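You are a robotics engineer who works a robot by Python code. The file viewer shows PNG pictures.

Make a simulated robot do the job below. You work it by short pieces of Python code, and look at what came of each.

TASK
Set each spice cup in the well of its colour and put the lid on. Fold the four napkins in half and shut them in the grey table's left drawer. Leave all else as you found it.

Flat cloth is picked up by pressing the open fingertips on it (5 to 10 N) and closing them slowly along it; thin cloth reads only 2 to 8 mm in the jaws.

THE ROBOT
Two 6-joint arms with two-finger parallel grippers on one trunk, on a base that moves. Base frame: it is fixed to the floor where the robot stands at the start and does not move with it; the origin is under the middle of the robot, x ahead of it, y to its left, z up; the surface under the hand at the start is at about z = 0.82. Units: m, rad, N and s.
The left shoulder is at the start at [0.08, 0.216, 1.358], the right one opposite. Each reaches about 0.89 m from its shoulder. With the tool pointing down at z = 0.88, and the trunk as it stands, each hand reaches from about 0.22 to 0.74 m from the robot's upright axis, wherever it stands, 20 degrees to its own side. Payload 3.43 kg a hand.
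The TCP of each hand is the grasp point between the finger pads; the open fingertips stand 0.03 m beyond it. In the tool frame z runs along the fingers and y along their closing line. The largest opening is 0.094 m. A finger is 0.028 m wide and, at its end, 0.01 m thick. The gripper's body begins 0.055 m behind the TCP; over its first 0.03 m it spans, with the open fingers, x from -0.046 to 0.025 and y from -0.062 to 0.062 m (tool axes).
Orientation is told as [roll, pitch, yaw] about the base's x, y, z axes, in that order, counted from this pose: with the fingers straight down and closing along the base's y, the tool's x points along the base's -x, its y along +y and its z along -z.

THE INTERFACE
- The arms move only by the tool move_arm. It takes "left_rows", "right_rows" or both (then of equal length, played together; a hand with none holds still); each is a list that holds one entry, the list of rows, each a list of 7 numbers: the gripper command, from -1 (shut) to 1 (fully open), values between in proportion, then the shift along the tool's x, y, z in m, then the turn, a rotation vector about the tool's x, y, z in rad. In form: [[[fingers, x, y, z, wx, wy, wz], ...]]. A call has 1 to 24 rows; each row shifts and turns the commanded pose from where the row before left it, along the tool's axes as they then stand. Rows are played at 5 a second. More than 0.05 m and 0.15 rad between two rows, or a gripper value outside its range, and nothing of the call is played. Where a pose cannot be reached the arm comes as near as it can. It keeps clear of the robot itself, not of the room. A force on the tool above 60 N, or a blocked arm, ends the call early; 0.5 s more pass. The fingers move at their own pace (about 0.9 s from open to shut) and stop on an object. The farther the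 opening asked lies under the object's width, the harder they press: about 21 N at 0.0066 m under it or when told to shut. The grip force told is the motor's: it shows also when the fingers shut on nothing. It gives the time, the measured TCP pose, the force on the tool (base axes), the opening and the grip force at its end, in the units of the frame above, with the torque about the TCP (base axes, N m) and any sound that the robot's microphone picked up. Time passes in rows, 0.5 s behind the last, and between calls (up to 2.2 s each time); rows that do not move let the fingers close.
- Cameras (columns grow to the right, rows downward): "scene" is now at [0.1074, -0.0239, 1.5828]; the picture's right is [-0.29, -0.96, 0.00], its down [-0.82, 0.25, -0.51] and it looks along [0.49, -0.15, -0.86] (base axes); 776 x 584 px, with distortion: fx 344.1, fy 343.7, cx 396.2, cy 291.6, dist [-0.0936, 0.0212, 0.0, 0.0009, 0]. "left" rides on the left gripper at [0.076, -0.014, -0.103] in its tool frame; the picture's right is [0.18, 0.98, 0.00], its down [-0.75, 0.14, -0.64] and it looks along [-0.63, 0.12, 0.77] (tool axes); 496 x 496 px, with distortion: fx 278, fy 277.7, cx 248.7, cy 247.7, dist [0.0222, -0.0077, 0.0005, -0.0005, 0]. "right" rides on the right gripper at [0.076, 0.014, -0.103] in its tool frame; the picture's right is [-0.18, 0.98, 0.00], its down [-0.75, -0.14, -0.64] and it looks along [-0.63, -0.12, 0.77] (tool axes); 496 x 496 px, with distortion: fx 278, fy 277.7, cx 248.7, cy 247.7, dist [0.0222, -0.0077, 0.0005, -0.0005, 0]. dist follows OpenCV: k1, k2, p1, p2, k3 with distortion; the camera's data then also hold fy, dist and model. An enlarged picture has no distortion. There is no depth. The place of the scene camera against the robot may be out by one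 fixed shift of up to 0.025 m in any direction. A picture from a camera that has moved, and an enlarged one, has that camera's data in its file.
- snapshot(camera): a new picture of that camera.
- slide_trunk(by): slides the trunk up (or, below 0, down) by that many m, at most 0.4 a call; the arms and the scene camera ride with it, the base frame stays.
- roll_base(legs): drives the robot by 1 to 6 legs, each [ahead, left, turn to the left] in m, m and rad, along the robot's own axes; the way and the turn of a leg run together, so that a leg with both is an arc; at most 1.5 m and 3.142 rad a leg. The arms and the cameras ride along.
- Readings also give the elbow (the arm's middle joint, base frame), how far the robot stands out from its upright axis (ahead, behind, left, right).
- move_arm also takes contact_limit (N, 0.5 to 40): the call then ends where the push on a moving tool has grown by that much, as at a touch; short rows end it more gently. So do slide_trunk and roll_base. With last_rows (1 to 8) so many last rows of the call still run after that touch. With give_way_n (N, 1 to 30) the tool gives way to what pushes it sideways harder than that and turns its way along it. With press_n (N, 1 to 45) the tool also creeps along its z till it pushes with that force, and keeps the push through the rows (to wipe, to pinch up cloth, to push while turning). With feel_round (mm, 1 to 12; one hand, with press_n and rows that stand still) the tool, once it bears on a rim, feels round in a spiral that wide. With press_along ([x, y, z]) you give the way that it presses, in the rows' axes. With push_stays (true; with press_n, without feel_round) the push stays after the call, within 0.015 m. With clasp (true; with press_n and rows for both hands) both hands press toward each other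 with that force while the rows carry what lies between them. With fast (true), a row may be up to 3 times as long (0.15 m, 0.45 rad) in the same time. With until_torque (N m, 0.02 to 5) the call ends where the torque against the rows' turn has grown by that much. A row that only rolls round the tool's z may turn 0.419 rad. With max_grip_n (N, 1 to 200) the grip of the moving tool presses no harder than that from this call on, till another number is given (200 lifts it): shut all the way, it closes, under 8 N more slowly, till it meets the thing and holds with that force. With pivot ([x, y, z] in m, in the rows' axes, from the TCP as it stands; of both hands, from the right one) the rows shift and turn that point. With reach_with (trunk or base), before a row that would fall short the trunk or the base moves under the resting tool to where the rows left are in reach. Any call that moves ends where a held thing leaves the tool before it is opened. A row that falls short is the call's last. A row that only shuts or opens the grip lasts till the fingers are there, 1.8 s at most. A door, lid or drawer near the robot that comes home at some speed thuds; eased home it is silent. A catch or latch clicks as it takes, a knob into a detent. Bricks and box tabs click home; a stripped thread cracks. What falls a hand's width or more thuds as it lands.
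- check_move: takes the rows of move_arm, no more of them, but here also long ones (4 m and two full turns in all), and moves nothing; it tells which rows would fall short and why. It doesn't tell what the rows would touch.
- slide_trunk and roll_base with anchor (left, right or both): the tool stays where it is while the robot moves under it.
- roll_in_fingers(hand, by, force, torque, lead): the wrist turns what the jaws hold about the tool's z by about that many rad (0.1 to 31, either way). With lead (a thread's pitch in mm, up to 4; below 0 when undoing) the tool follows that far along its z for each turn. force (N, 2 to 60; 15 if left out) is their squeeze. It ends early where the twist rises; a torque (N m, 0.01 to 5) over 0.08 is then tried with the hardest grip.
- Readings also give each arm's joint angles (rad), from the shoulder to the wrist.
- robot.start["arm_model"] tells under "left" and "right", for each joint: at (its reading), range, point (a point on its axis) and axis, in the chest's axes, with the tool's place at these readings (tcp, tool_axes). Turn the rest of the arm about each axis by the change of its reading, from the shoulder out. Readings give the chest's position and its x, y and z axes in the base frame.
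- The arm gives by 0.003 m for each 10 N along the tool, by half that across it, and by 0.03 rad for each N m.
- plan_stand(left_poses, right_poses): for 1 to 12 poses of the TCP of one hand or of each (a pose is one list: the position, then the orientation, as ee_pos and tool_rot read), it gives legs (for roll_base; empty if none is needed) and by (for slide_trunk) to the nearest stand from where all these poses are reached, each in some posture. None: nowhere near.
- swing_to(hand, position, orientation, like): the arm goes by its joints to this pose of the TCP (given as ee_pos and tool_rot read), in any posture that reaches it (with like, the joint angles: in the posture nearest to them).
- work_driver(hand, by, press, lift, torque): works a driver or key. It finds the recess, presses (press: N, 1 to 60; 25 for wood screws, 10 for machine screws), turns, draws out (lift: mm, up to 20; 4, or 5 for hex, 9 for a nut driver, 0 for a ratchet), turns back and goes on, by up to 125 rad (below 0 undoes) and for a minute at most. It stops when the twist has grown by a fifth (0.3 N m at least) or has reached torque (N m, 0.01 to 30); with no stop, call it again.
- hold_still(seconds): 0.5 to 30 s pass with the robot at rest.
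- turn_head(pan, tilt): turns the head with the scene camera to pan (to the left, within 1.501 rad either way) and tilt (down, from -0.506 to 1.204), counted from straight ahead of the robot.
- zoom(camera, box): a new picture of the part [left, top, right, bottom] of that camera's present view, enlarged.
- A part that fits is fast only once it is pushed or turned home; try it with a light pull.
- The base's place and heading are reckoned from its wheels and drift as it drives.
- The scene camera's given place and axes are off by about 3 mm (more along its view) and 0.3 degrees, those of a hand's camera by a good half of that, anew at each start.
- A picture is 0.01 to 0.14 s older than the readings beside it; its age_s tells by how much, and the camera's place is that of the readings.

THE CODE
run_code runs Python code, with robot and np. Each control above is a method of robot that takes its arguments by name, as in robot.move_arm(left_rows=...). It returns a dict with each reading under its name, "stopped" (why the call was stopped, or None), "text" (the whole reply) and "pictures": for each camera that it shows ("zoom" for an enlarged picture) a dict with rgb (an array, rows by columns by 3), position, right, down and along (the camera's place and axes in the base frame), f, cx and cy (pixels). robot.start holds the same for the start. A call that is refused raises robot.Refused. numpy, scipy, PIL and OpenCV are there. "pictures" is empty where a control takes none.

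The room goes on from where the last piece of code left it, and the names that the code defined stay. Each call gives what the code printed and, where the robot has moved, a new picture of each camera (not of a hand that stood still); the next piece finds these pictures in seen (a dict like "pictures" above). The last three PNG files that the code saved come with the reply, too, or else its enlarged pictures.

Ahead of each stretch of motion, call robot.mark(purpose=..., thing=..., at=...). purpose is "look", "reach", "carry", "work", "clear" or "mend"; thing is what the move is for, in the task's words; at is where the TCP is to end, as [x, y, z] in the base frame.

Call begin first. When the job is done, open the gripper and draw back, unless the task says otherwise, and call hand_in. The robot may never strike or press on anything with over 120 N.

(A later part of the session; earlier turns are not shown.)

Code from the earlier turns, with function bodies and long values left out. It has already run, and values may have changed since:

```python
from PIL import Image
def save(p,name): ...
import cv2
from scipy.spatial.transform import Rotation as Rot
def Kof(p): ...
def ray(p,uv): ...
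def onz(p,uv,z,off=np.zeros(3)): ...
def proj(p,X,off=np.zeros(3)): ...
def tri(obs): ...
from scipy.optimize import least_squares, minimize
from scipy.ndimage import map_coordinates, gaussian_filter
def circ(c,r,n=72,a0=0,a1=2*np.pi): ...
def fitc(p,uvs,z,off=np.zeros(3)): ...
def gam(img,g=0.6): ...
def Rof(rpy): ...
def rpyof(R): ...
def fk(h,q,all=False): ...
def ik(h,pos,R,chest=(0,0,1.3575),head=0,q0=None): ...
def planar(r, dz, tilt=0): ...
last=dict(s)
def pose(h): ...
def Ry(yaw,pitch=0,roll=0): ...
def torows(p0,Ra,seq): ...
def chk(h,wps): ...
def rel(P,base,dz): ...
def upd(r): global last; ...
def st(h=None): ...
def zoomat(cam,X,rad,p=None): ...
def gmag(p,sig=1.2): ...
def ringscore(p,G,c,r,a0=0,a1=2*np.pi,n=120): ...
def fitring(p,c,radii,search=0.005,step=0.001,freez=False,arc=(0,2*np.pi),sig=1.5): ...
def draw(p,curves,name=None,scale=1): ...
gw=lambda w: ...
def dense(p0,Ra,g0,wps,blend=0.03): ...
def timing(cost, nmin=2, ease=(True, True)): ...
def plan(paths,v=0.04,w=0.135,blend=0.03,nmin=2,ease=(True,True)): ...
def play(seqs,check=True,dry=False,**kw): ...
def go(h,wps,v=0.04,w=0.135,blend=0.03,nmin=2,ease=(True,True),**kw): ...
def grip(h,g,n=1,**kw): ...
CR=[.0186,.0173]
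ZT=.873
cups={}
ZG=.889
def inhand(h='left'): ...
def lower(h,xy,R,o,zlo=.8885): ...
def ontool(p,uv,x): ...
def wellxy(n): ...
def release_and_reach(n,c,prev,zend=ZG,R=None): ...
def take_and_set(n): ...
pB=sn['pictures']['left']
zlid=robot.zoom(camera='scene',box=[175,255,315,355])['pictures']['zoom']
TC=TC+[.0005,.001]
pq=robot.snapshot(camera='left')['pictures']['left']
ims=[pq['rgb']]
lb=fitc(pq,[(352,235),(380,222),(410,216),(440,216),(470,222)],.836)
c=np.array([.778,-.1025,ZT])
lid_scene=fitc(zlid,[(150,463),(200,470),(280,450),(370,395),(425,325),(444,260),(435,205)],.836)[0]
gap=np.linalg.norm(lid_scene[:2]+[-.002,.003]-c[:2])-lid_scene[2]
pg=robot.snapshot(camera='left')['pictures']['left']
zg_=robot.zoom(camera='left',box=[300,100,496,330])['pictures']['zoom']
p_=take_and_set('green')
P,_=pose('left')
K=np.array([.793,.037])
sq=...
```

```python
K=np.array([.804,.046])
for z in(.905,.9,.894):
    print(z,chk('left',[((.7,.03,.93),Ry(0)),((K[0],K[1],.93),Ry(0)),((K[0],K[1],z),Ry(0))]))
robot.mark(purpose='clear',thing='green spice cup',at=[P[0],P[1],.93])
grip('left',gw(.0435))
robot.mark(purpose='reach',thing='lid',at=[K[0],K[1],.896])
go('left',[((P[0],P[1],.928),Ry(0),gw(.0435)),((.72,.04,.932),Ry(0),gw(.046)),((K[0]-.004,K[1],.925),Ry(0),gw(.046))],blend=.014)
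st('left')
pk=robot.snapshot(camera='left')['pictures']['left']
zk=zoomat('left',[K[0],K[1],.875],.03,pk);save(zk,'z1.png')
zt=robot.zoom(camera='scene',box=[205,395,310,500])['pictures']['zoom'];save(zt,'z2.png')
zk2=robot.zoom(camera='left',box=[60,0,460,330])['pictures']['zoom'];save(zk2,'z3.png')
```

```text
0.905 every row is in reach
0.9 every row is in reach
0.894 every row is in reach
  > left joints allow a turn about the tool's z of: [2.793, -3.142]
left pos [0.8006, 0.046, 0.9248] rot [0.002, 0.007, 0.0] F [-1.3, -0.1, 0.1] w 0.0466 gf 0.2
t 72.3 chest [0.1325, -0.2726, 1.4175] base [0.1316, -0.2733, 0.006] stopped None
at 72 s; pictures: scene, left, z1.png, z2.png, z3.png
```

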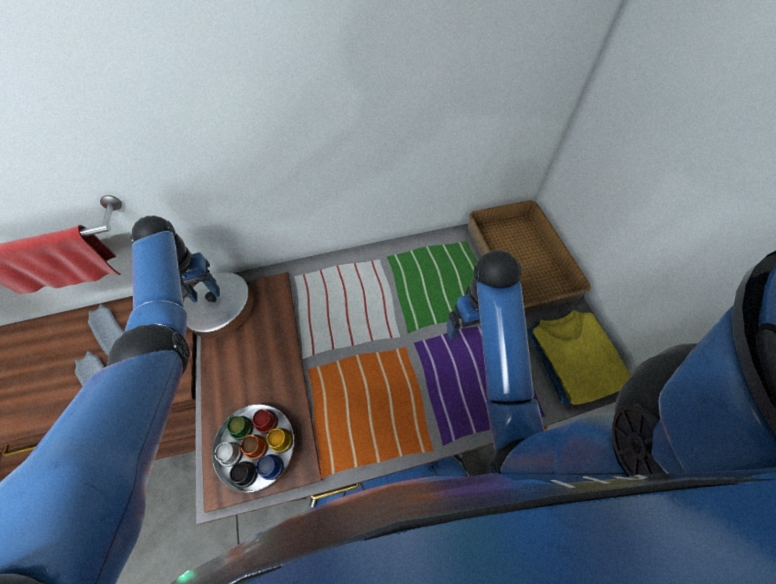

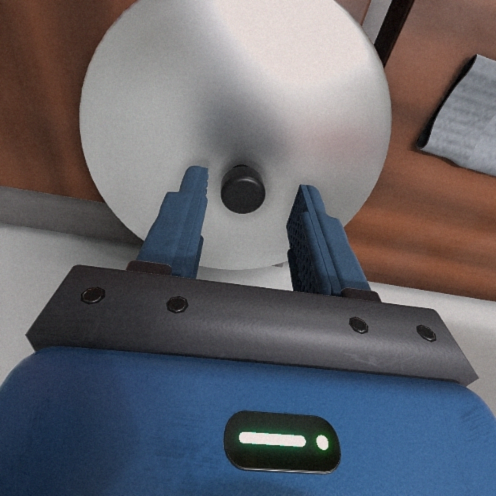

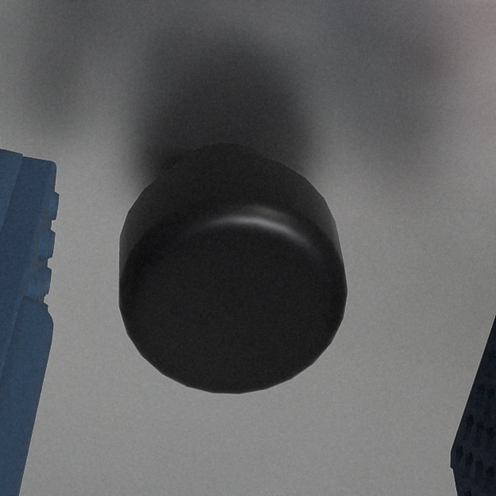

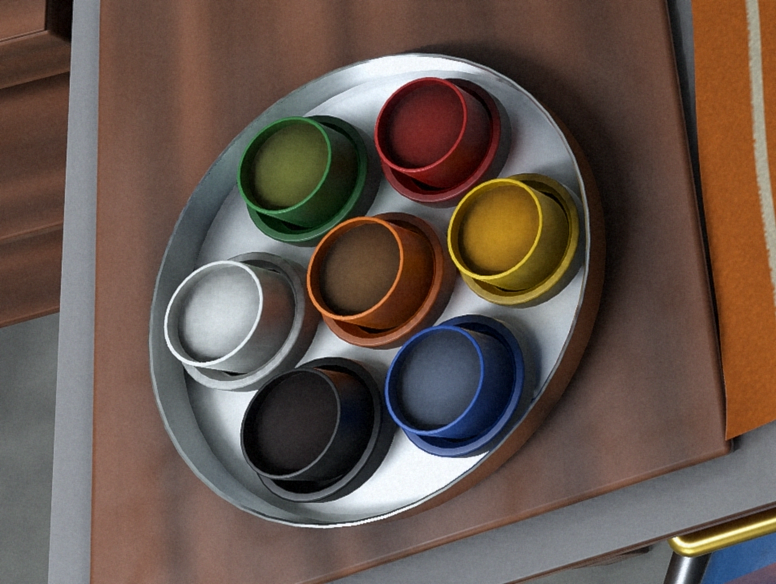

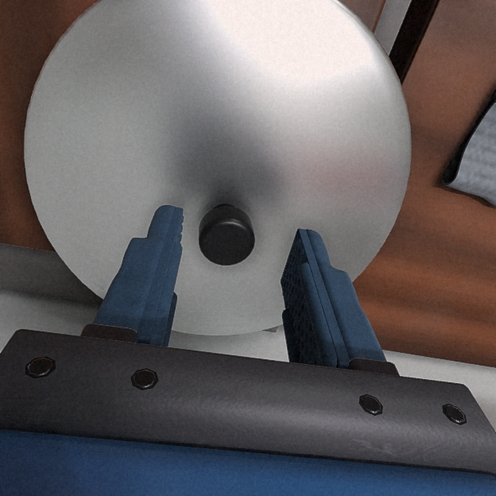

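```python
kn=[(119,297),(128,340),(160,377),(228,394),(295,375),(335,335),(347,290)]
for z in(.88,.885,.89,.895): print(z,fitc(zk,kn,z),fitc(zg_,[(410,432),(425,449),(455,459),(480,455),(496,447)],z))
print(tri([(zg_,(468,428)),(zk,(233,298))]),tri([(zlid,(201,242),np.array([-.002,.003,0])),(zk,(233,298))]))
lo=[(70,0),(40,60),(24,150),(40,230),(100,298),(220,336),(275,328),(370,265),(403,200),(411,140),(395,75),(340,0)]
for z in(.86,.865,.87,.875): print(z,fitc(zk2,lo,z),'scene',fitc(zlid,[(40,335),(60,260),(130,175),(220,125),(300,118),(360,135)],z,np.array([-.002,.003,0])))
for z in(.852,.856,.86): print('tin',z,fitc(zt,[(149,340),(175,225),(260,110),(410,53),(520,100),(580,190),(588,270),(550,390),(450,485),(330,528),(220,490),(165,415)],z))
for z in(.83,.833,.836): print('bottom',z,fitc(zg_,[(131,205),(170,162),(230,110),(300,65),(380,27),(460,2)],z),fitc(zlid,[(150,463),(200,470),(280,450),(370,395),(425,325),(444,260),(435,205)],z))
```

```text
0.88 (array([0.8047, 0.0435, 0.0134]), np.float64(0.0004750061518254238)) (array([0.8008, 0.0496, 0.0179]), np.float64(0.0011739482338810718))
0.885 (array([0.802 , 0.0431, 0.0129]), np.float64(0.00045883848051951094)) (array([0.7963, 0.0422, 0.0171]), np.float64(0.0011213990757662634))
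0.89 (array([0.7993, 0.0427, 0.0125]), np.float64(0.0004426708092297709)) (array([0.7918, 0.0348, 0.0163]), np.float64(0.00106884991738522))
0.895 (array([0.7966, 0.0423, 0.012 ]), np.float64(0.00042650313793310933)) (array([0.7874, 0.0274, 0.0155]), np.float64(0.0010163007586796845))
(array([0.8024, 0.0436, 0.8836]), [np.float64(0.00029073382809832743), np.float64(0.00029073382809809666)]) (array([0.7982, 0.043 , 0.8914]), [np.float64(0.0002897357124231935), np.float64(0.0002897357124232821)])
0.86 (array([0.7969, 0.0373, 0.0916]), np.float64(0.002212612715230572)) scene (array([0.7976, 0.0397, 0.0931]), np.float64(0.0018885996962994533))
0.865 (array([0.7947, 0.0371, 0.0889]), np.float64(0.0021463271345271012)) scene (array([0.794 , 0.0376, 0.0925]), np.float64(0.0018765350495903166))
0.87 (array([0.7926, 0.037 , 0.0861]), np.float64(0.0020800415537290118)) scene (array([0.7904, 0.0355, 0.0919]), np.float64(0.0018644704037736326))
0.875 (array([0.7904, 0.0368, 0.0834]), np.float64(0.002013755973185344)) scene (array([0.7869, 0.0333, 0.0913]), np.float64(0.0018524057549564876))
tin 0.852 (array([ 0.4096, -0.0217,  0.0898]), np.float64(0.0033948491641127426))
tin 0.856 (array([ 0.4087, -0.0231,  0.0893]), np.float64(0.003377679613289386))
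tin 0.86 (array([ 0.4078, -0.0245,  0.0889]), np.float64(0.0033605100637203594))
bottom 0.83 (array([0.8105, 0.0532, 0.1079]), np.float64(0.00012896470516893244)) (array([0.8108, 0.0464, 0.1007]), np.float64(0.0011751106005032513))
bottom 0.833 (array([0.8085, 0.0501, 0.1059]), np.float64(0.00012657204689611734)) (array([0.8087, 0.0452, 0.1003]), np.float64(0.0011707727984946875))
bottom 0.836 (array([0.8065, 0.0469, 0.1039]), np.float64(0.00012417938844309917)) (array([0.8066, 0.0439, 0.1   ]), np.float64(0.0011664349963354803))
at 72 s; pictures: none, as the robot has not moved
```

```python
def edgepts(p,c,r,arcs,half=0.006,n=60,sig=1.0,pick='max'):
    im=np.sqrt(p['rgb'].astype(float)/255);im=np.stack([gaussian_filter(im[...,k],sig) for k in range(3)],-1)
    out=[];H,W_=im.shape[:2]
    for a0,a1 in arcs:
        for a in np.radians(np.linspace(a0,a1,max(3,int(n*abs(a1-a0)/360)))):
            rr=np.linspace(r-half,r+half,121)
            uv=proj(p,np.array(c)+rr[:,None]*[np.cos(a),np.sin(a),0])
            if uv.min()<2 or uv[:,0].max()>W_-3 or uv[:,1].max()>H-3: continue
            v=np.stack([map_coordinates(im[...,k],uv[:,::-1].T,order=1) for k in range(3)],-1)
            g=np.linalg.norm(np.gradient(v,axis=0),axis=1)
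            if pick=='max': i=np.argmax(g)
            else:
                pk_=[j for j in range(1,120) if g[j]>=g[j-1] and g[j]>=g[j+1] and g[j]>.4*g.max()]
                if not pk_: continue
                i=pk_[-1] if pick=='out' else pk_[0]
            out.append(uv[i])
    return np.array(out)
def fitcr(p,uv,z,off=np.zeros(3)):
    P=onz(p,uv,z,off)[:,:2]
    f=lambda x:np.linalg.norm(P-x[:2],axis=1)-x[2]
    r=least_squares(f,[*P.mean(0),0.08],loss='soft_l1',f_scale=.0003); return r.x,np.median(np.abs(r.fun))
def dots(p,uvs,name=None):
    im=np.ascontiguousarray(p['rgb'].copy())
    for u,v in uvs: cv2.circle(im,(int(round(u)),int(round(v))),1,(255,0,255),-1)
    if name: Image.fromarray(im).save(name)
    return im
e1=edgepts(zk2,[.797,.037,.86],.0916,[(-12,22),(60,150),(210,305)],n=120)
for z in(.855,.86,.865): print(z,fitcr(zk2,e1,z))
e2=edgepts(zg_,[.8065,.0469,.836],.1039,[(205,262)],n=200)
e3=edgepts(zlid,[.8066,.0439,.836],.1,[(150,290)],n=120,half=.005)
e4=edgepts(zlid,[.7976,.0397,.86],.0931,[(-40,130)],n=120)
e5=edgepts(pq,[.80,.04,.836],.096,[(185,228)],n=200)
print(fitcr(zg_,e2,.836),fitcr(zlid,e3,.836),fitcr(pq,e5,.836),[fitcr(zlid,e4,z) for z in(.855,.86,.865)])
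Image.fromarray(np.hstack([dots(zk2,e1),dots(zg_,e2),dots(pq,e5)])).save('z1.png');dots(zlid,np.vstack([e3,e4]),'z2.png')
# tin rim in hand views at this stand
ptin=p_
for nm,pp,arcs in(('pB',pB,[(-150,-35),(5,60)]),('green',ptin,[(-90,-35),(45,140)])):
    e=edgepts(pp,[*TC,.855],.089,arcs,n=120,half=.004,sig=.6,pick='out')
    print(nm,[fitcr(pp,e,z) for z in(.852,.856,.86)])
Image.fromarray(dots(pp,e)).save('z3.png')
```

```text
0.855 (array([0.798 , 0.0381, 0.0938]), np.float64(0.0007653076164401418))
0.86 (array([0.7959, 0.0379, 0.0911]), np.float64(0.0007437603555636718))
0.865 (array([0.7938, 0.0377, 0.0883]), np.float64(0.0007221835402026824))
(array([0.801 , 0.042 , 0.0973]), np.float64(6.21973302433812e-05)) (array([0.8031, 0.0422, 0.0977]), np.float64(0.0003850394303133442)) (array([0.7895, 0.0372, 0.0855]), np.float64(0.00037402825521651306)) [(array([0.7992, 0.0367, 0.0969]), np.float64(0.0004430794754462994)), (array([0.7956, 0.0346, 0.0962]), np.float64(0.0004403676245643695)), (array([0.7921, 0.0325, 0.0956]), np.float64(0.00043765603060724745))]
pB [(array([ 0.4128, -0.0215,  0.0908]), np.float64(0.00025204648693147313)), (array([ 0.4124, -0.0236,  0.0888]), np.float64(0.0002475745976166094)), (array([ 0.4119, -0.0257,  0.0869]), np.float64(0.0002430868236303757))]
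green [(array([ 0.4131, -0.0248,  0.0916]), np.float64(0.0004312395787696155)), (array([ 0.4123, -0.0245,  0.0891]), np.float64(0.0004198288284758267)), (array([ 0.4114, -0.0241,  0.0865]), np.float64(0.0004084497176121832))]
at 72 s; pictures: z1.png, z2.png, z3.png
```

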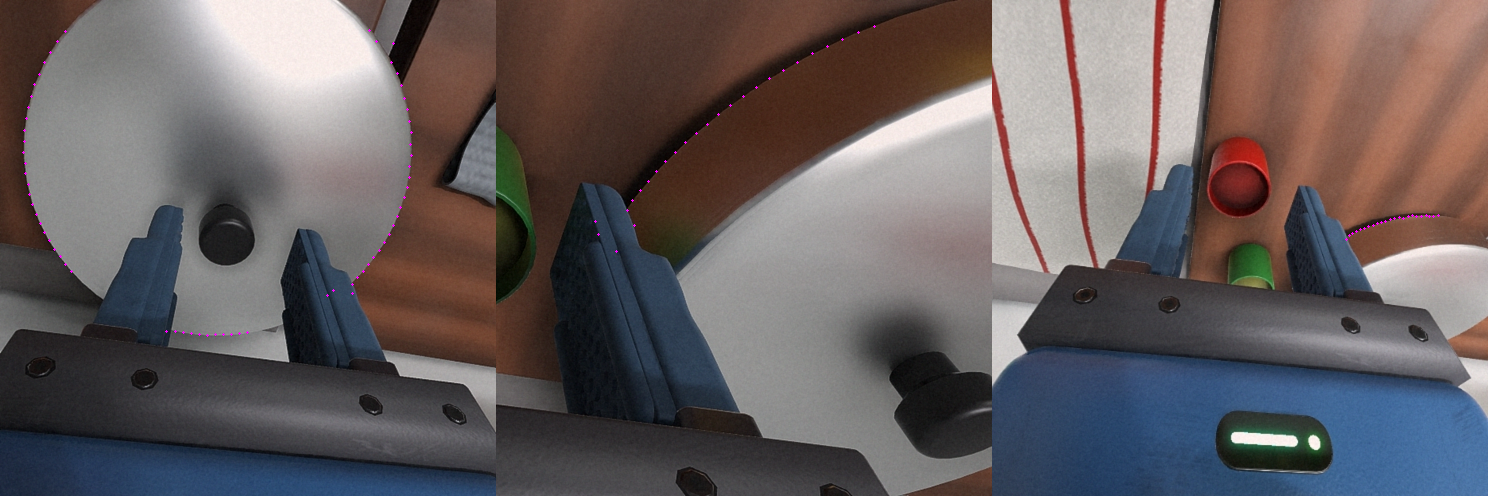

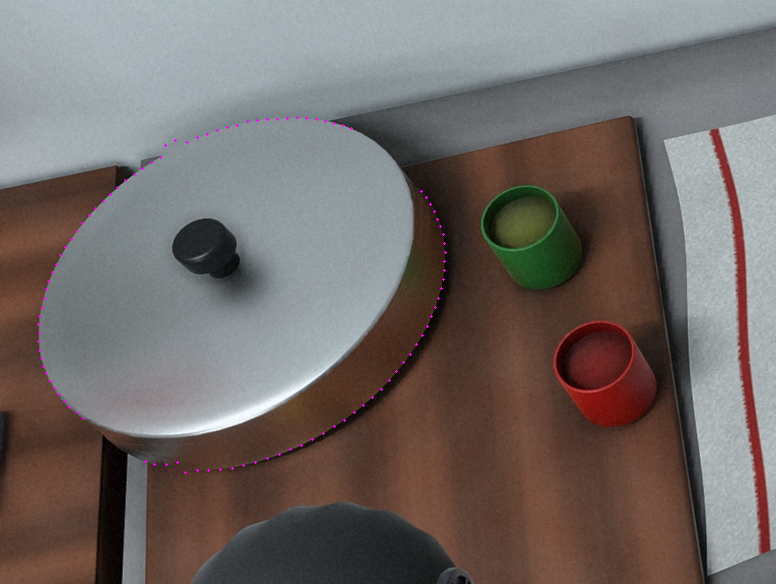

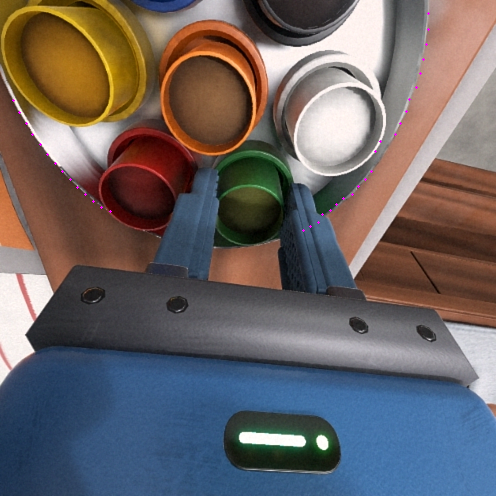

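```python
def circres(p,uv,c,nrm,r,off=np.zeros(3)):
    o_=np.array(p['position'])+off;d=ray(p,uv)
    t=((c-o_)@nrm)/(d@nrm);X=o_+d*t[:,None]
    return np.linalg.norm(X-c,axis=1)-r
e1=edgepts(zk2,[.797,.037,.86],.0916,[(-12,18),(62,150),(210,305)],n=120)
kn2=edgepts(zk,[.802,.043,.885],.0129,[(-95,95)],n=40,half=.002)
kn3=edgepts(zlid,[.800,.040,.887],.0129,[(-60,100)],n=40,half=.004)
def model(x,tilt=True):
    c=x[:3];n_=np.array([x[3],x[4],1.]);n_/=np.linalg.norm(n_)
    rt,rb,h,H,rk=x[5:10];of=x[10:13]
    return np.r_[circres(zk2,e1,c+h*n_,n_,rt),circres(zlid,e4,c+h*n_,n_,rt,of),circres(zg_,e2,c,n_,rb),circres(pq,e5,c,n_,rb),circres(zlid,e3,c,n_,rb,of),circres(zk,kn2,c+H*n_,n_,rk),circres(zlid,kn3,c+H*n_,n_,rk,of),circres(zg_,np.array([(410,434),(425,450),(455,459),(480,455)]),c+H*n_,n_,rk),(of-[-.001,.003,0])*.3]
x0=np.r_[.8,.04,.836,0,0,.093,.097,.025,.05,.013,-.001,.003,0]
r=least_squares(model,x0,loss='soft_l1',f_scale=.0003,x_scale=.01);print(r.x,np.median(np.abs(r.fun)))
r2=least_squares(lambda x:np.r_[model(x),x[3:5]*10],x0,loss='soft_l1',f_scale=.0003,x_scale=.01);print(r2.x,np.median(np.abs(r2.fun)),r.cost,r2.cost)
Image.fromarray(np.hstack([dots(zk,kn2),dots(zk2,e1)])).save('z1.png');dots(zlid,kn3,'z2.png')
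```

```text
[ 0.7988  0.0391  0.8271  0.0608  0.0727  0.0925  0.0939  0.0319  0.058   0.0129  0.0044  0.0039 -0.0108] 0.00015058626506841977
[ 0.7988  0.0392  0.8367 -0.      0.      0.0941  0.0945  0.0167  0.0503  0.0148  0.0039  0.0034 -0.0093] 0.0006993578397257588 2.689319316831216e-05 7.532345369758175e-05
at 72 s; pictures: z1.png, z2.png
```

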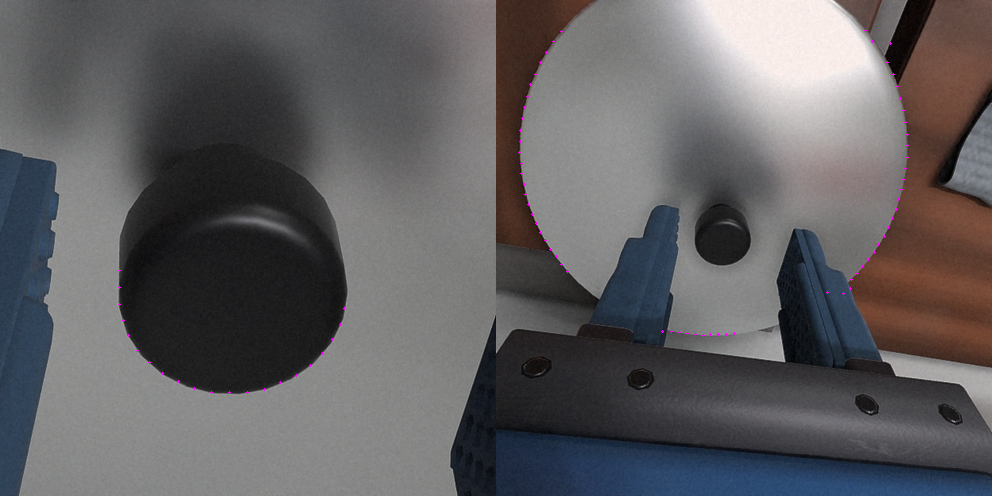

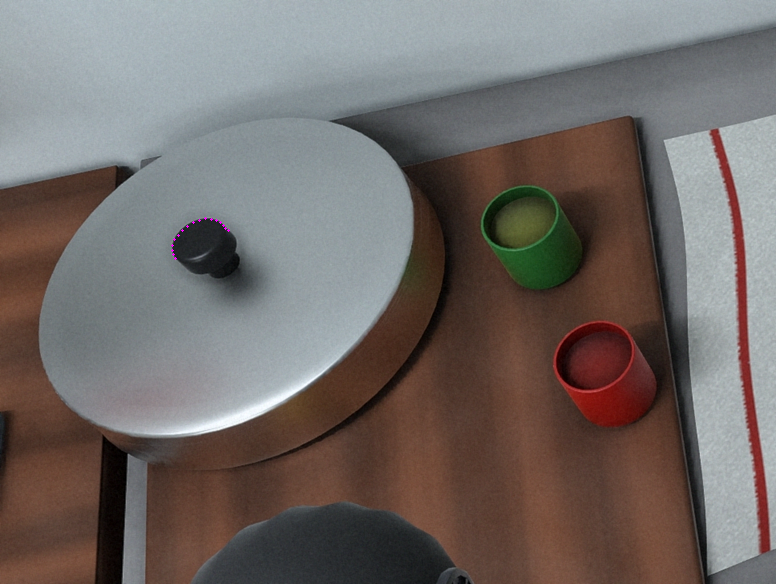

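```python
YL=-0.69
K=np.array([.7997,.0400])
robot.mark(purpose='reach',thing='lid',at=[K[0],K[1],.899])
go('left',[((K[0],K[1],.917),Ry(YL*.8),gw(.046)),((K[0],K[1],.899),Ry(YL),gw(.046))],v=.02,blend=.003)
st('left')
save(robot.snapshot(camera='left')['pictures']['left'],'z1.png')
grip('left',-1);st('left')
assert .02<last['left_gripper_width']<.03
robot.mark(purpose='carry',thing='lid',at=[.4123,-.025,.915])
upd(robot.slide_trunk(by=.03));st('left')
```

```text
> left joints allow a turn about the tool's z of: [2.094, -3.84]
left pos [0.7998, 0.0406, 0.8995] rot [0.0, -0.005, -0.689] F [-1.3, 0.2, -0.6] w 0.0466 gf 0.0
t 74.0 chest [0.1327, -0.2726, 1.4176] base [0.1316, -0.2733, 0.006] stopped None
left pos [0.7997, 0.0407, 0.8994] rot [0.0, -0.005, -0.689] F [-1.7, 0.7, 0.3] w 0.0248 gf 21.3
t 74.9 chest [0.1324, -0.2726, 1.4175] base [0.1316, -0.2733, 0.006] stopped None
left pos [0.799, 0.0404, 0.9283] rot [0.0, -0.003, -0.689] F [-2.1, -1.0, -0.9] w 0.0248 gf 20.6
t 76.0 chest [0.1332, -0.2724, 1.4471] base [0.1316, -0.2733, 0.006] stopped None
at 76 s; pictures: scene, right, left, z1.png
```

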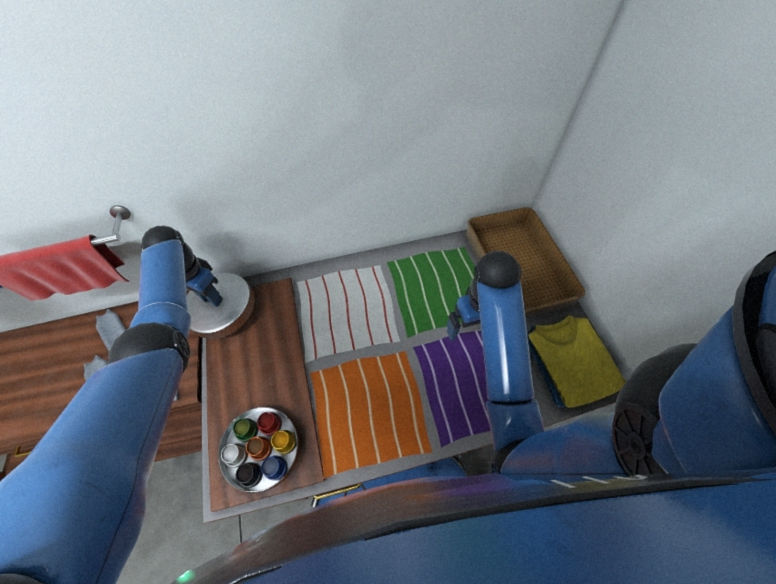

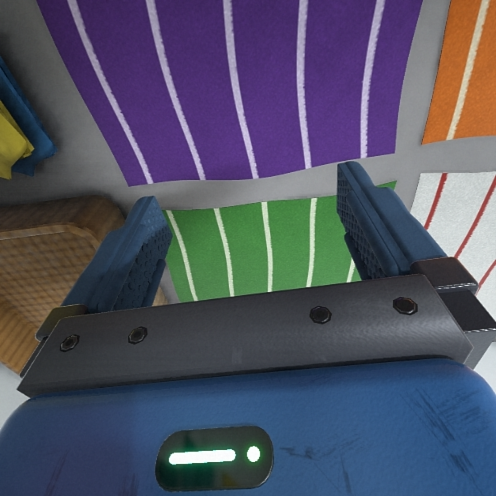

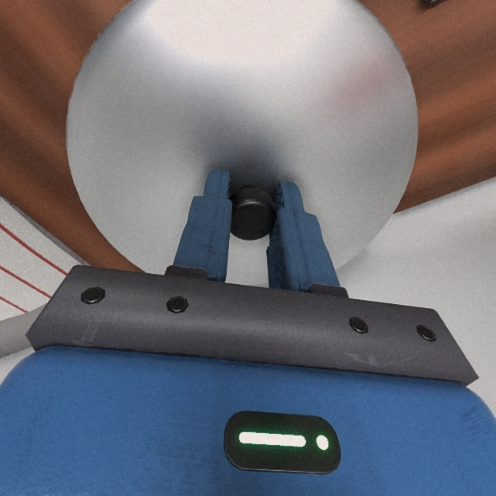

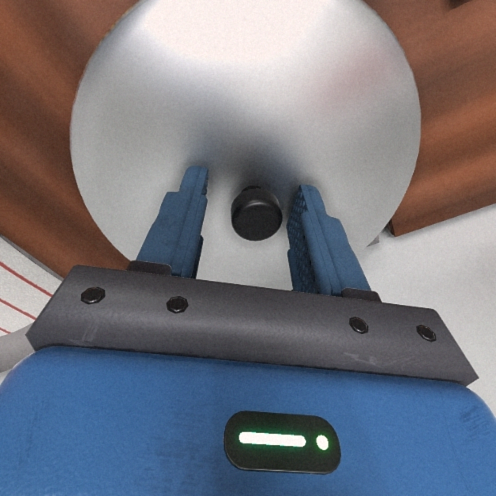

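```python
def lid_inhand(x0=None,show='z1.png'):
    P,R=pose('left')
    ph=robot.zoom(camera='left',box=[20,0,470,400])['pictures']['zoom']
    yaw=last['left_tool_rot'][2];yd=np.degrees(yaw)
    c0=P+R@np.array([0,-.002,.041])
    e=edgepts(ph,c0,.0925,[(yd-3,yd+6),(yd+62,yd+150),(yd+212,yd+312)],n=160,half=.008)
    zk=zoomat('left',P+R@np.array([0,0,.015]),.022)
    ek=edgepts(zk,P+R@np.array([0,0,.0145]),.0128,[(yd-50,yd+50)],n=60,half=.003)
    def f(x):
        n_=np.array([x[3],x[4],1.]);n_/=np.linalg.norm(n_)
        return np.r_[circres(ph,e,x[:3],n_,.0925),circres(zk,ek,x[:3]+x[5]*n_,n_,.0128),(x[5]-.026)*.3]
    r=least_squares(f,np.r_[c0,0,0,.026],loss='soft_l1',f_scale=.0003,x_scale=.01)
    n_=np.array([r.x[3],r.x[4],1.]);n_/=np.linalg.norm(n_)
    print('world',r.x,'res',np.median(np.abs(r.fun)),'tool c',R.T@(r.x[:3]-P),'tool n',R.T@n_)
    Image.fromarray(np.hstack([dots(ph,e),dots(zk,ek)])).save(show)
    return R.T@(r.x[:3]-P),R.T@n_,ph,e
lc,ln,ph,e=lid_inhand()
save(robot.zoom(camera='scene',box=[160,240,280,350])['pictures']['zoom'],'z2.png')
```

```text
world [0.7997 0.0394 0.888  0.0478 0.0522 0.0257] res 9.603028583167472e-05 tool c [-0.0011 -0.0004  0.0403] tool n [-0.0067  0.0705 -0.9975]
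at 76 s; pictures: z1.png, z2.png
```

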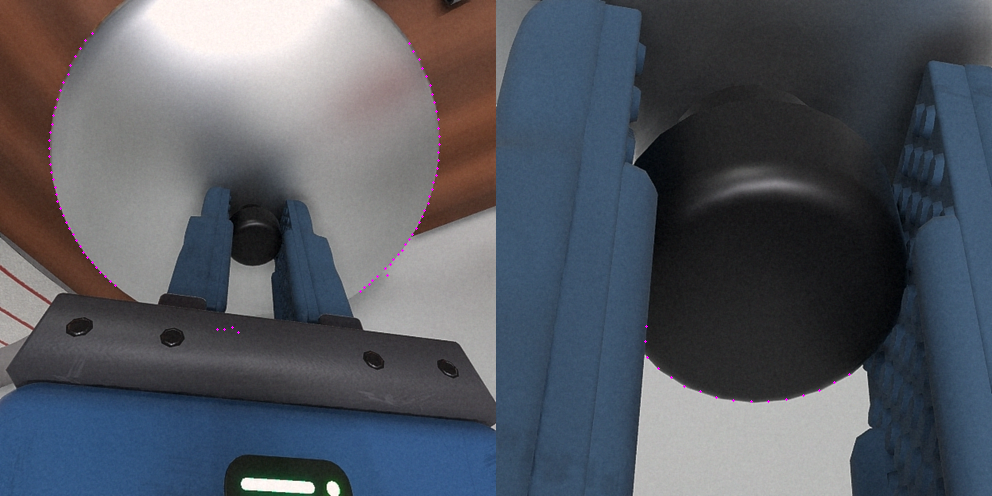

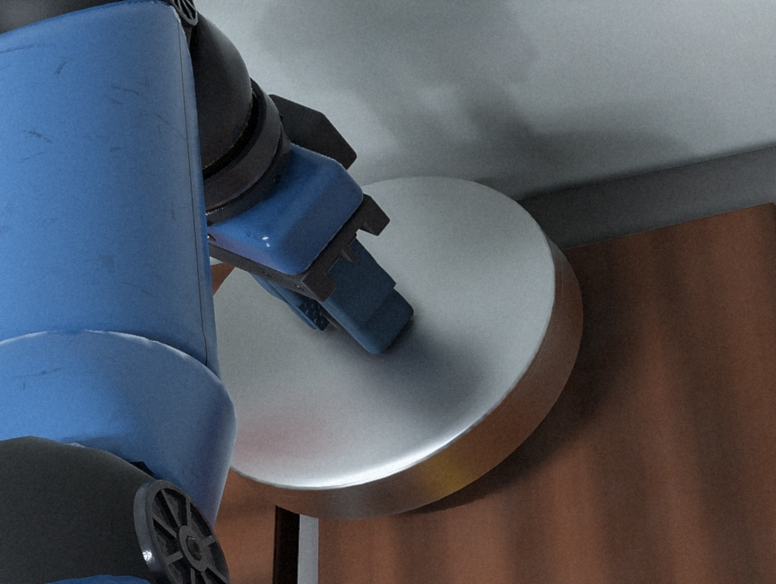

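```python
def levelR(R,ln):
    n_=R@ln;ax=np.cross(n_,[0,0,1.]);return Rot.from_rotvec(ax/np.linalg.norm(ax)*np.arcsin(np.linalg.norm(ax))).as_matrix()@R
P,R=pose('left');RL=levelR(R,ln);print(rpyof(RL))
TIN=np.array([.4123,-.025])
tl=TIN-(RL@lc)[:2];print(tl)
go('left',[((.72,.028,.965),RL),((tl[0]+.03,tl[1]+.004,.967),RL),((tl[0],tl[1],.96),RL)],v=.035,blend=.04)
st('left')
lc2,ln2,ph,e=lid_inhand()
zt2=robot.zoom(camera='scene',box=[195,380,315,500])['pictures']['zoom'];save(zt2,'z2.png')
```

```text
[ 0.0705 -0.0067 -0.6893]
[ 0.4097 -0.026 ]
  > left joints allow a turn about the tool's z of: [2.094, -3.665]
left pos [0.4094, -0.0259, 0.9595] rot [0.075, -0.007, -0.688] F [-0.5, -0.1, -0.3] w 0.0248 gf 20.9
t 79.2 chest [0.1324, -0.2725, 1.4472] base [0.1316, -0.2733, 0.006] stopped None
world [ 0.4114 -0.0236  0.9201  0.0066 -0.0046  0.0264] res 0.000465080858641706 tool c [0.0002 0.0001 0.0395] tool n [-0.015   0.0755 -0.997 ]
at 79 s; pictures: scene, left, z1.png, z2.png
```

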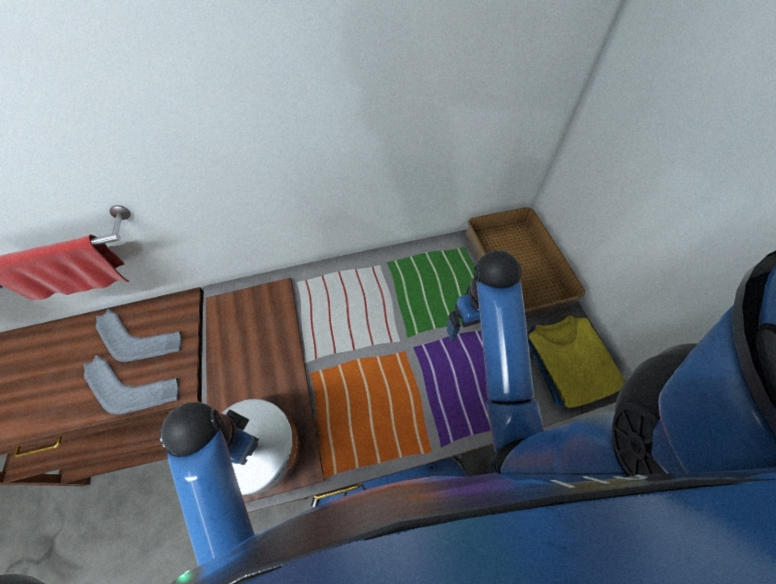

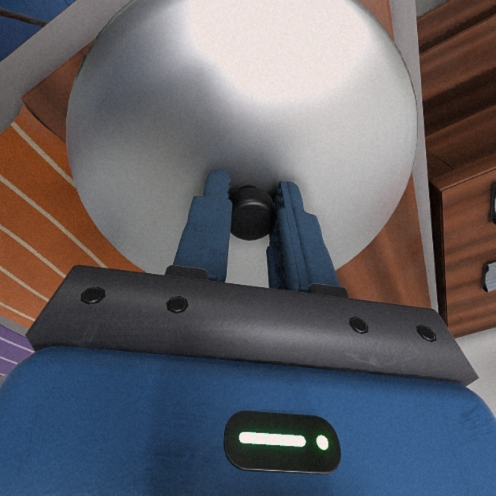

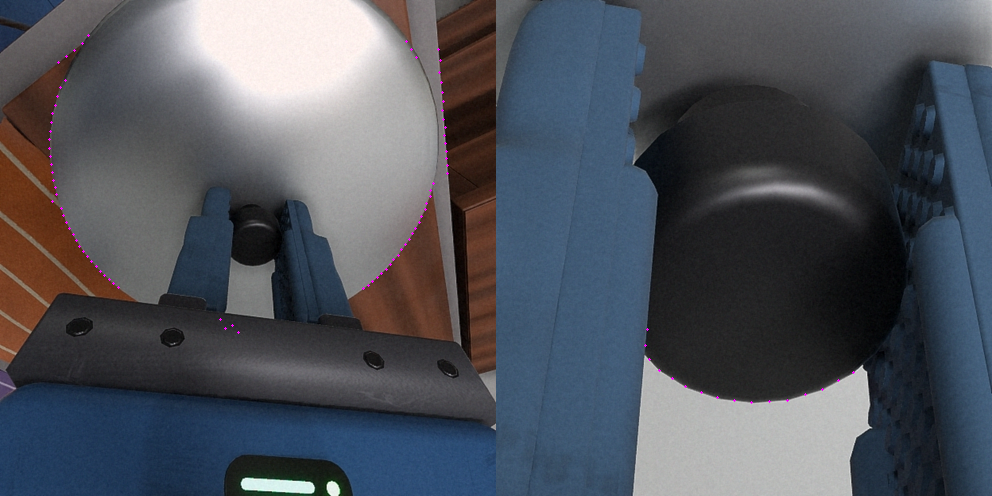

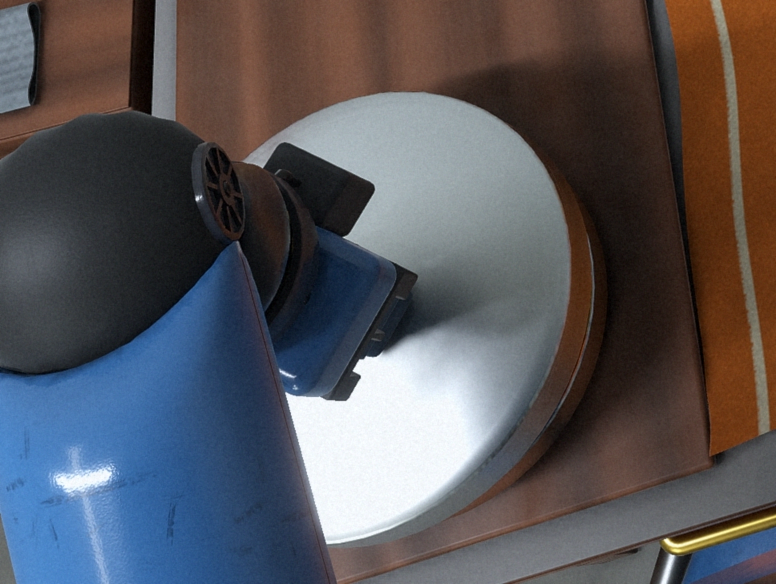

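```python
go('left',[((tl[0],tl[1],.938),RL)],v=.015)
st('left')
go('left',[((tl[0],tl[1],.908),RL)],v=.004,ease=(False,False),contact_limit=6)
st('left');print(last['left_torque'])
save(robot.zoom(camera='scene',box=[195,380,315,500])['pictures']['zoom'],'z2.png')
```

```text
> left joints allow a turn about the tool's z of: [2.094, -3.665]
left pos [0.4103, -0.0263, 0.9381] rot [0.075, -0.007, -0.689] F [-0.6, -1.2, -1.1] w 0.0248 gf 20.9
t 80.3 chest [0.1324, -0.2725, 1.4472] base [0.1316, -0.2733, 0.006] stopped None
STOPPED stopped in row 8 (left hand): the force on the tool changed by as much as was asked; the commanded pose now lies on the row's line, as far along as the tool got
  > left joints allow a turn about the tool's z of: [2.094, -3.665]
  > stopped in row 8 (left hand): the force on the tool changed by as much as was asked; the commanded pose now lies on the row's line, as far along as the tool got
left pos [0.4102, -0.0258, 0.9157] rot [0.066, -0.009, -0.688] F [-1.5, -0.1, -0.8] w 0.0248 gf 21.1
t 82.3 chest [0.1329, -0.2721, 1.4471] base [0.1317, -0.2733, 0.006] stopped stopped in row 8 (left hand): the force on the tool changed by as much as was asked; the commanded pose now lies on the row's line, as far along as the tool got
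[0.04, -0.28, 0.0]
at 82 s; pictures: scene, left, z2.png
```

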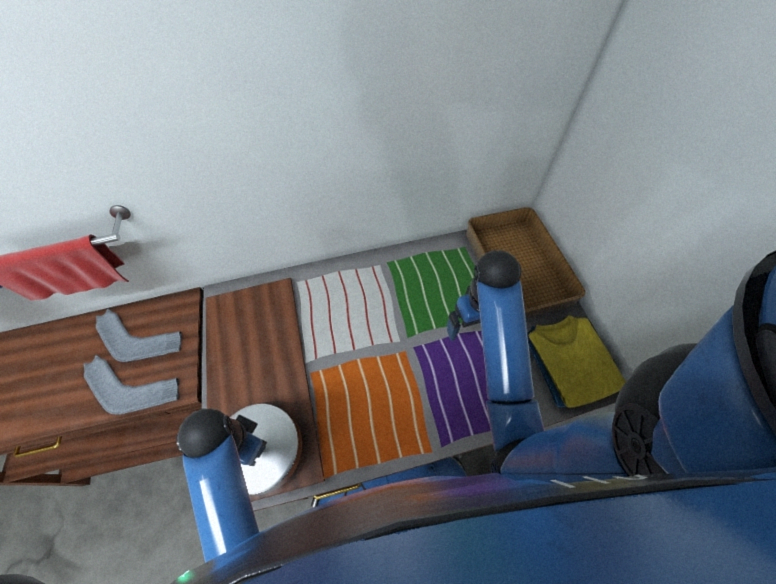

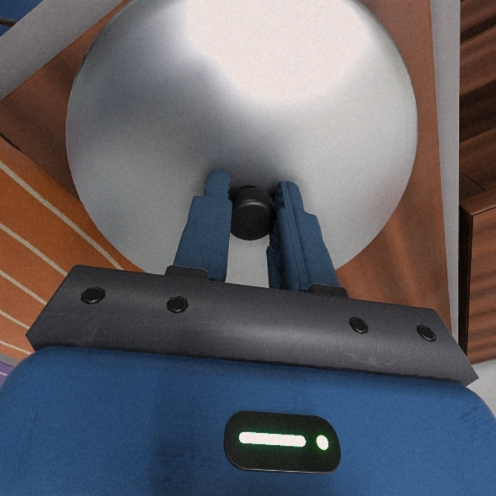

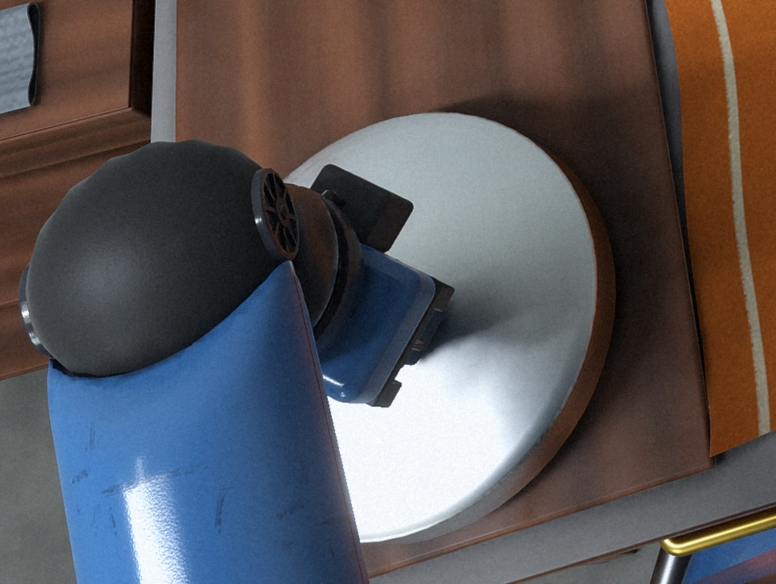

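```python
P,R=pose('left')
robot.mark(purpose='work',thing='lid',at=[P[0],P[1],P[2]-.002])
r=upd(robot.move_arm(left_rows=[[[-1,0,0,0,0,0,0]]*6],press_n=20,press_along=list(map(float,R.T@[0,0,-1]))))
print(r['text'])
lc2,ln2,ph,e=lid_inhand()
save(robot.zoom(camera='scene',box=[195,380,315,500])['pictures']['zoom'],'z2.png')
```

```text
time: 83.7
left_ee_pos: [0.4098, -0.0261, 0.9138]
left_tool_rot: [0.073, -0.014, -0.689]
left_wrist_force: [-1.5, -0.1, 17.6]
left_mean force: [-1.8, 0.25, 14.89]
left_torque: [0.13, -0.19, 0.02]
left_gripper_width: 0.0248
left_grasp_force: 20.9
left_joint angles: [0.112, -0.469, 0.0, 2.189, -0.04, -1.66, -0.808]
left_elbow: [0.082, -0.072, 1.107]
right_ee_pos: [0.514, -0.5566, 0.9651]
right_tool_rot: [0.0, 0.0, 0.002]
right_wrist_force: [0.4, 0.7, 0.2]
right_mean force: [0.21, 0.63, 0.3]
right_torque: [-0.14, -0.07, 0.0]
right_gripper_width: 0.0938
right_grasp_force: 0.1
right_joint angles: [0.225, -0.096, 0.0, 2.059, 0.0, -1.963, -0.223]
right_elbow: [0.215, -0.488, 1.083]
left joints allow a turn about the tool's z of: [2.094, -3.665]
trunk travel left (down, up): [-0.779, 0.061]
robot x, y, heading: [0.1316, -0.2733, 0.006]
stands out: [0.43, 0.38, 0.38, 0.38]
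chest position: [0.131, -0.2736, 1.4472]
chest axes: [[1.0, 0.003, 0.0009], [-0.003, 1.0, 0.0008], [-0.0009, -0.0008, 1.0]]
head pan, tilt: [-0.298, 1.031]
world [ 0.4115 -0.0253  0.8751 -0.011   0.0053  0.027 ] res 0.00012969402144821784 tool c [-0.0002 -0.0011  0.0387] tool n [-0.0021  0.0701 -0.9975]
at 84 s; pictures: scene, z1.png, z2.png
```

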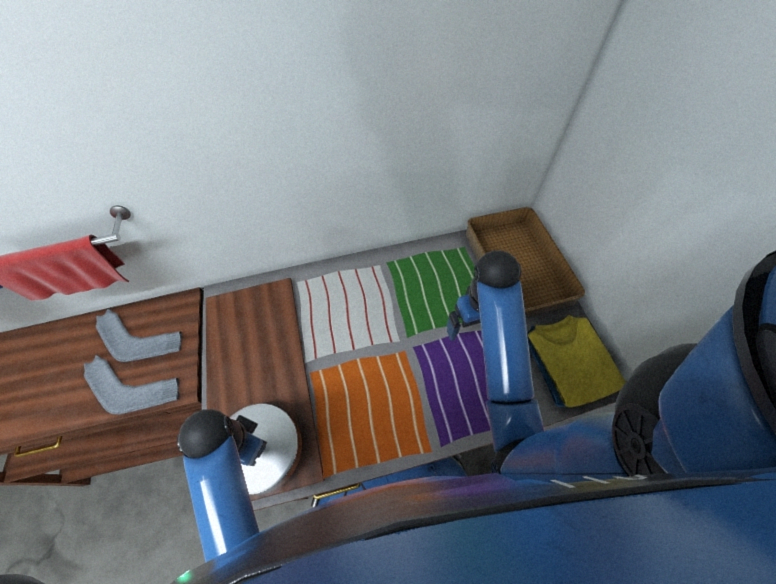

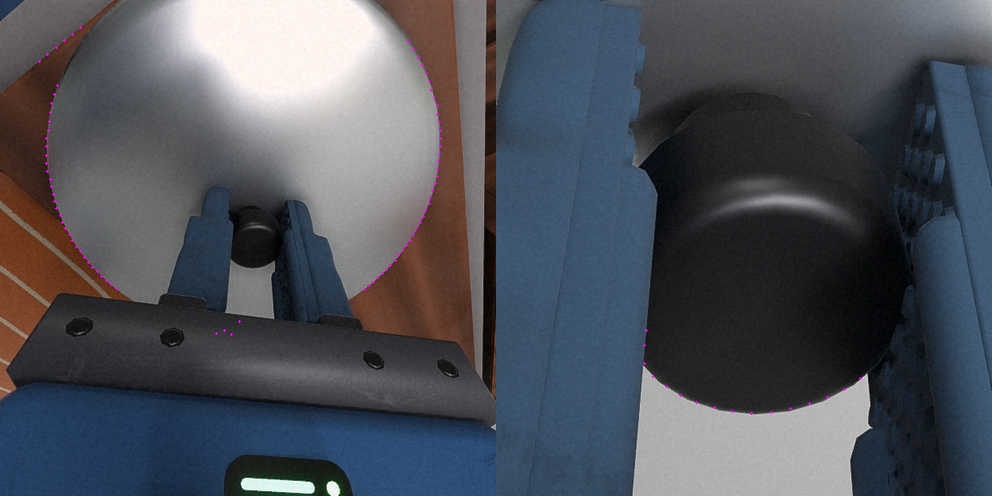

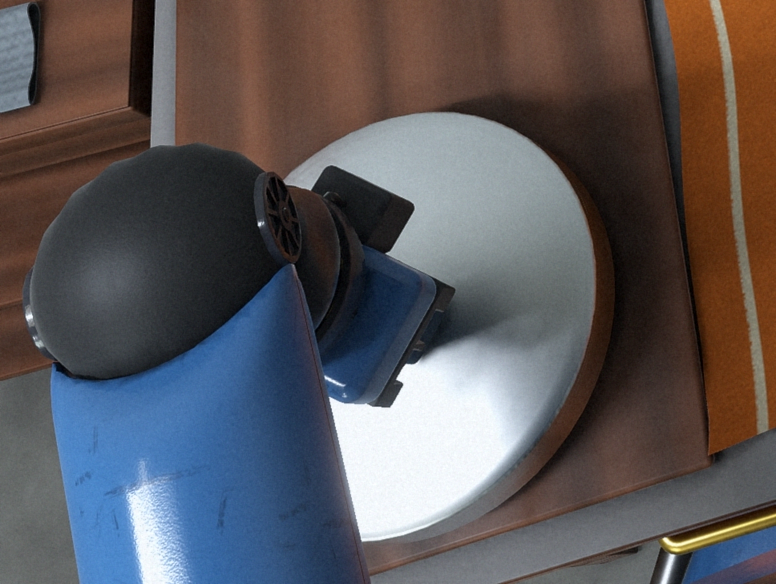

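```python
za=robot.zoom(camera='scene',box=[255,420,315,500])['pictures']['zoom']
P,R=pose('left')
robot.mark(purpose='work',thing='lid',at=[P[0],P[1],.92])
up=R.T@[0,0,1.]
r=upd(robot.move_arm(left_rows=[[[-1,*map(float,up*.004),0,0,0]]*2+[[-1,*map(float,up*.003),0,0,0]]+[[-1,0,0,0,0,0,0]]*3]))
print(r['text'][:420])
zb_=robot.zoom(camera='scene',box=[255,420,315,500])['pictures']['zoom']
Image.fromarray(np.hstack([gam(za['rgb']),gam(zb_['rgb'])])).save('z2.png')
```

```text
time: 85.0
left_ee_pos: [0.4096, -0.0258, 0.9176]
left_tool_rot: [0.066, -0.009, -0.688]
left_wrist_force: [-2.3, -0.5, -1.4]
left_mean force: [-2.24, -0.58, -1.42]
left_torque: [0.13, -0.36, -0.12]
left_gripper_width: 0.0248
left_grasp_force: 21.0
left_joint angles: [0.112, -0.468, 0.0, 2.203, -0.04, -1.681, -0.808]
left_elbow: [0.082, -0.072, 1.107]
right_ee_pos: [0.515, -0.5559, 0.9654]
right_tool_rot: [0.0, 0.0,
at 85 s; pictures: scene, left, z2.png
```

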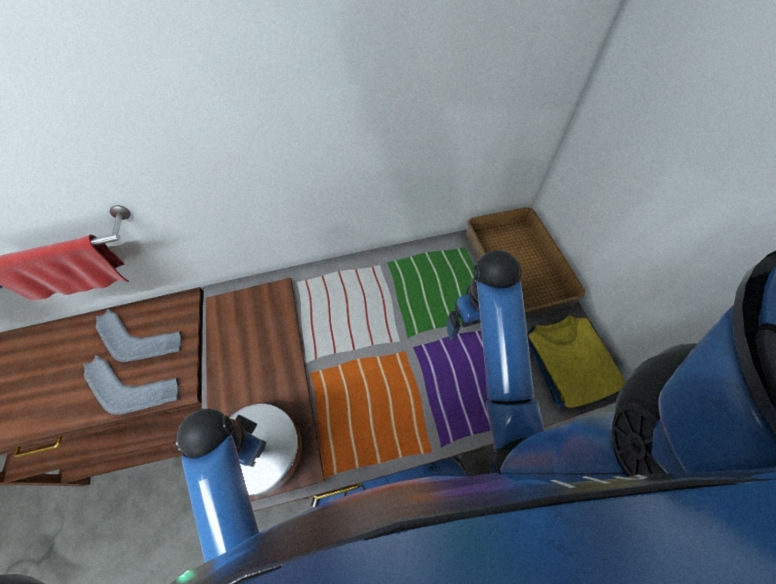

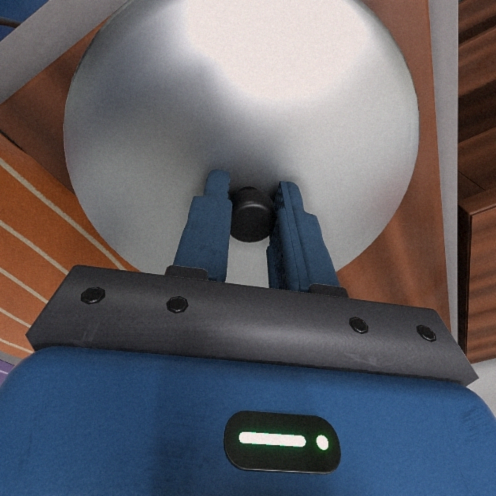

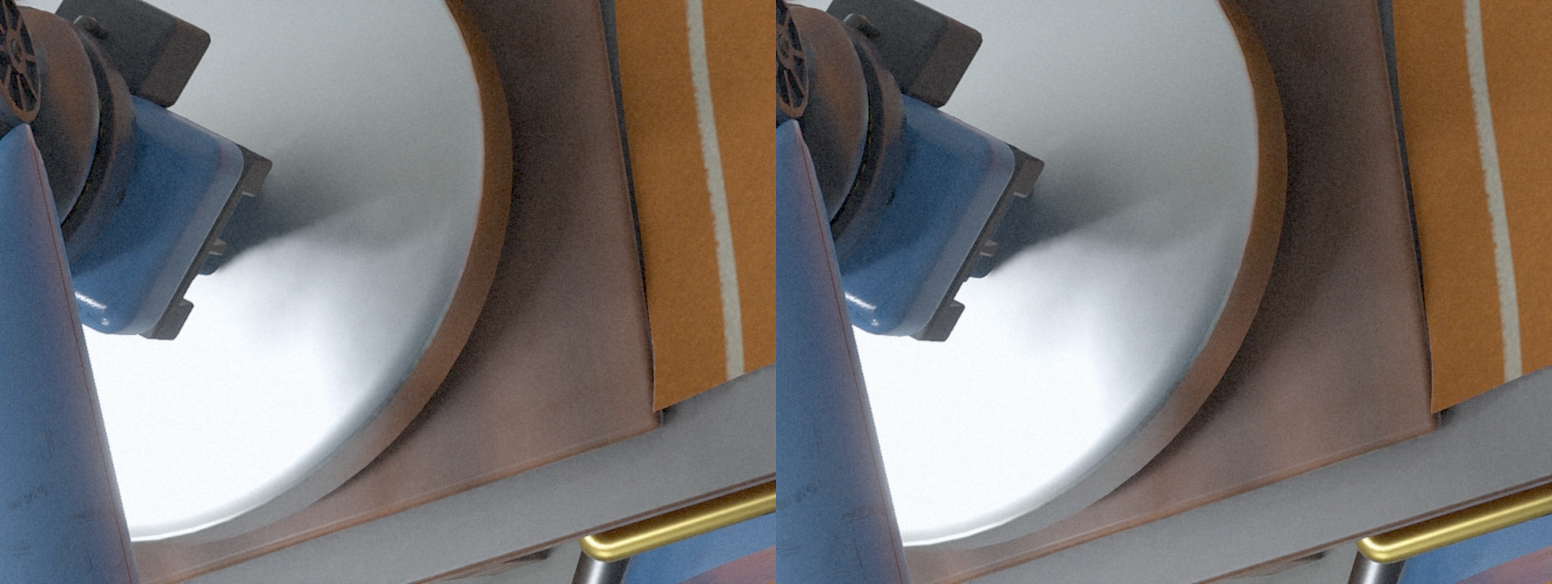

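```python
P,R=pose('left')
robot.mark(purpose='work',thing='lid',at=[P[0],P[1],.913])
dn=R.T@[0,0,-1.]
r=upd(robot.move_arm(left_rows=[[[-1,*map(float,dn*.003),0,0,0]]+[[-1,0,0,0,0,0,0]]*6],press_n=32,press_along=list(map(float,dn))))
print(r['text'])
lc2,ln2,ph,e=lid_inhand()
zn=robot.zoom(camera='scene',box=[280,230,580,490])['pictures']['zoom'];save(zn,'z3.png')
```

```text
time: 86.6
left_ee_pos: [0.4098, -0.0259, 0.9132]
left_tool_rot: [0.068, -0.01, -0.688]
left_wrist_force: [-4.2, 1.0, 28.5]
left_mean force: [-3.69, 1.17, 27.32]
left_torque: [0.15, -0.01, -0.02]
left_gripper_width: 0.0248
left_grasp_force: 21.3
left_joint angles: [0.113, -0.463, 0.0, 2.183, -0.04, -1.665, -0.81]
left_elbow: [0.084, -0.072, 1.107]
right_ee_pos: [0.5134, -0.5567, 0.9651]
right_tool_rot: [0.002, -0.002, 0.004]
right_wrist_force: [1.0, -0.5, 2.1]
right_mean force: [0.81, -0.41, 2.03]
right_torque: [0.1, 0.07, 0.04]
right_gripper_width: 0.0938
right_grasp_force: 0.0
right_joint angles: [0.225, -0.096, 0.0, 2.059, 0.0, -1.963, -0.223]
right_elbow: [0.215, -0.488, 1.083]
left joints allow a turn about the tool's z of: [2.094, -3.665]
trunk travel left (down, up): [-0.779, 0.061]
robot x, y, heading: [0.1316, -0.2733, 0.006]
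stands out: [0.43, 0.38, 0.38, 0.38]
chest position: [0.13, -0.2738, 1.4472]
chest axes: [[1.0, 0.0032, 0.0017], [-0.0032, 1.0, 0.0009], [-0.0017, -0.0009, 1.0]]
head pan, tilt: [-0.298, 1.031]
world [ 0.4121 -0.0255  0.8753  0.0059 -0.007   0.0251] res 0.00013484256384829751 tool c [-0.0011 -0.0008  0.0379] tool n [-0.019   0.0662 -0.9976]
at 87 s; pictures: scene, left, z1.png, z3.png
```

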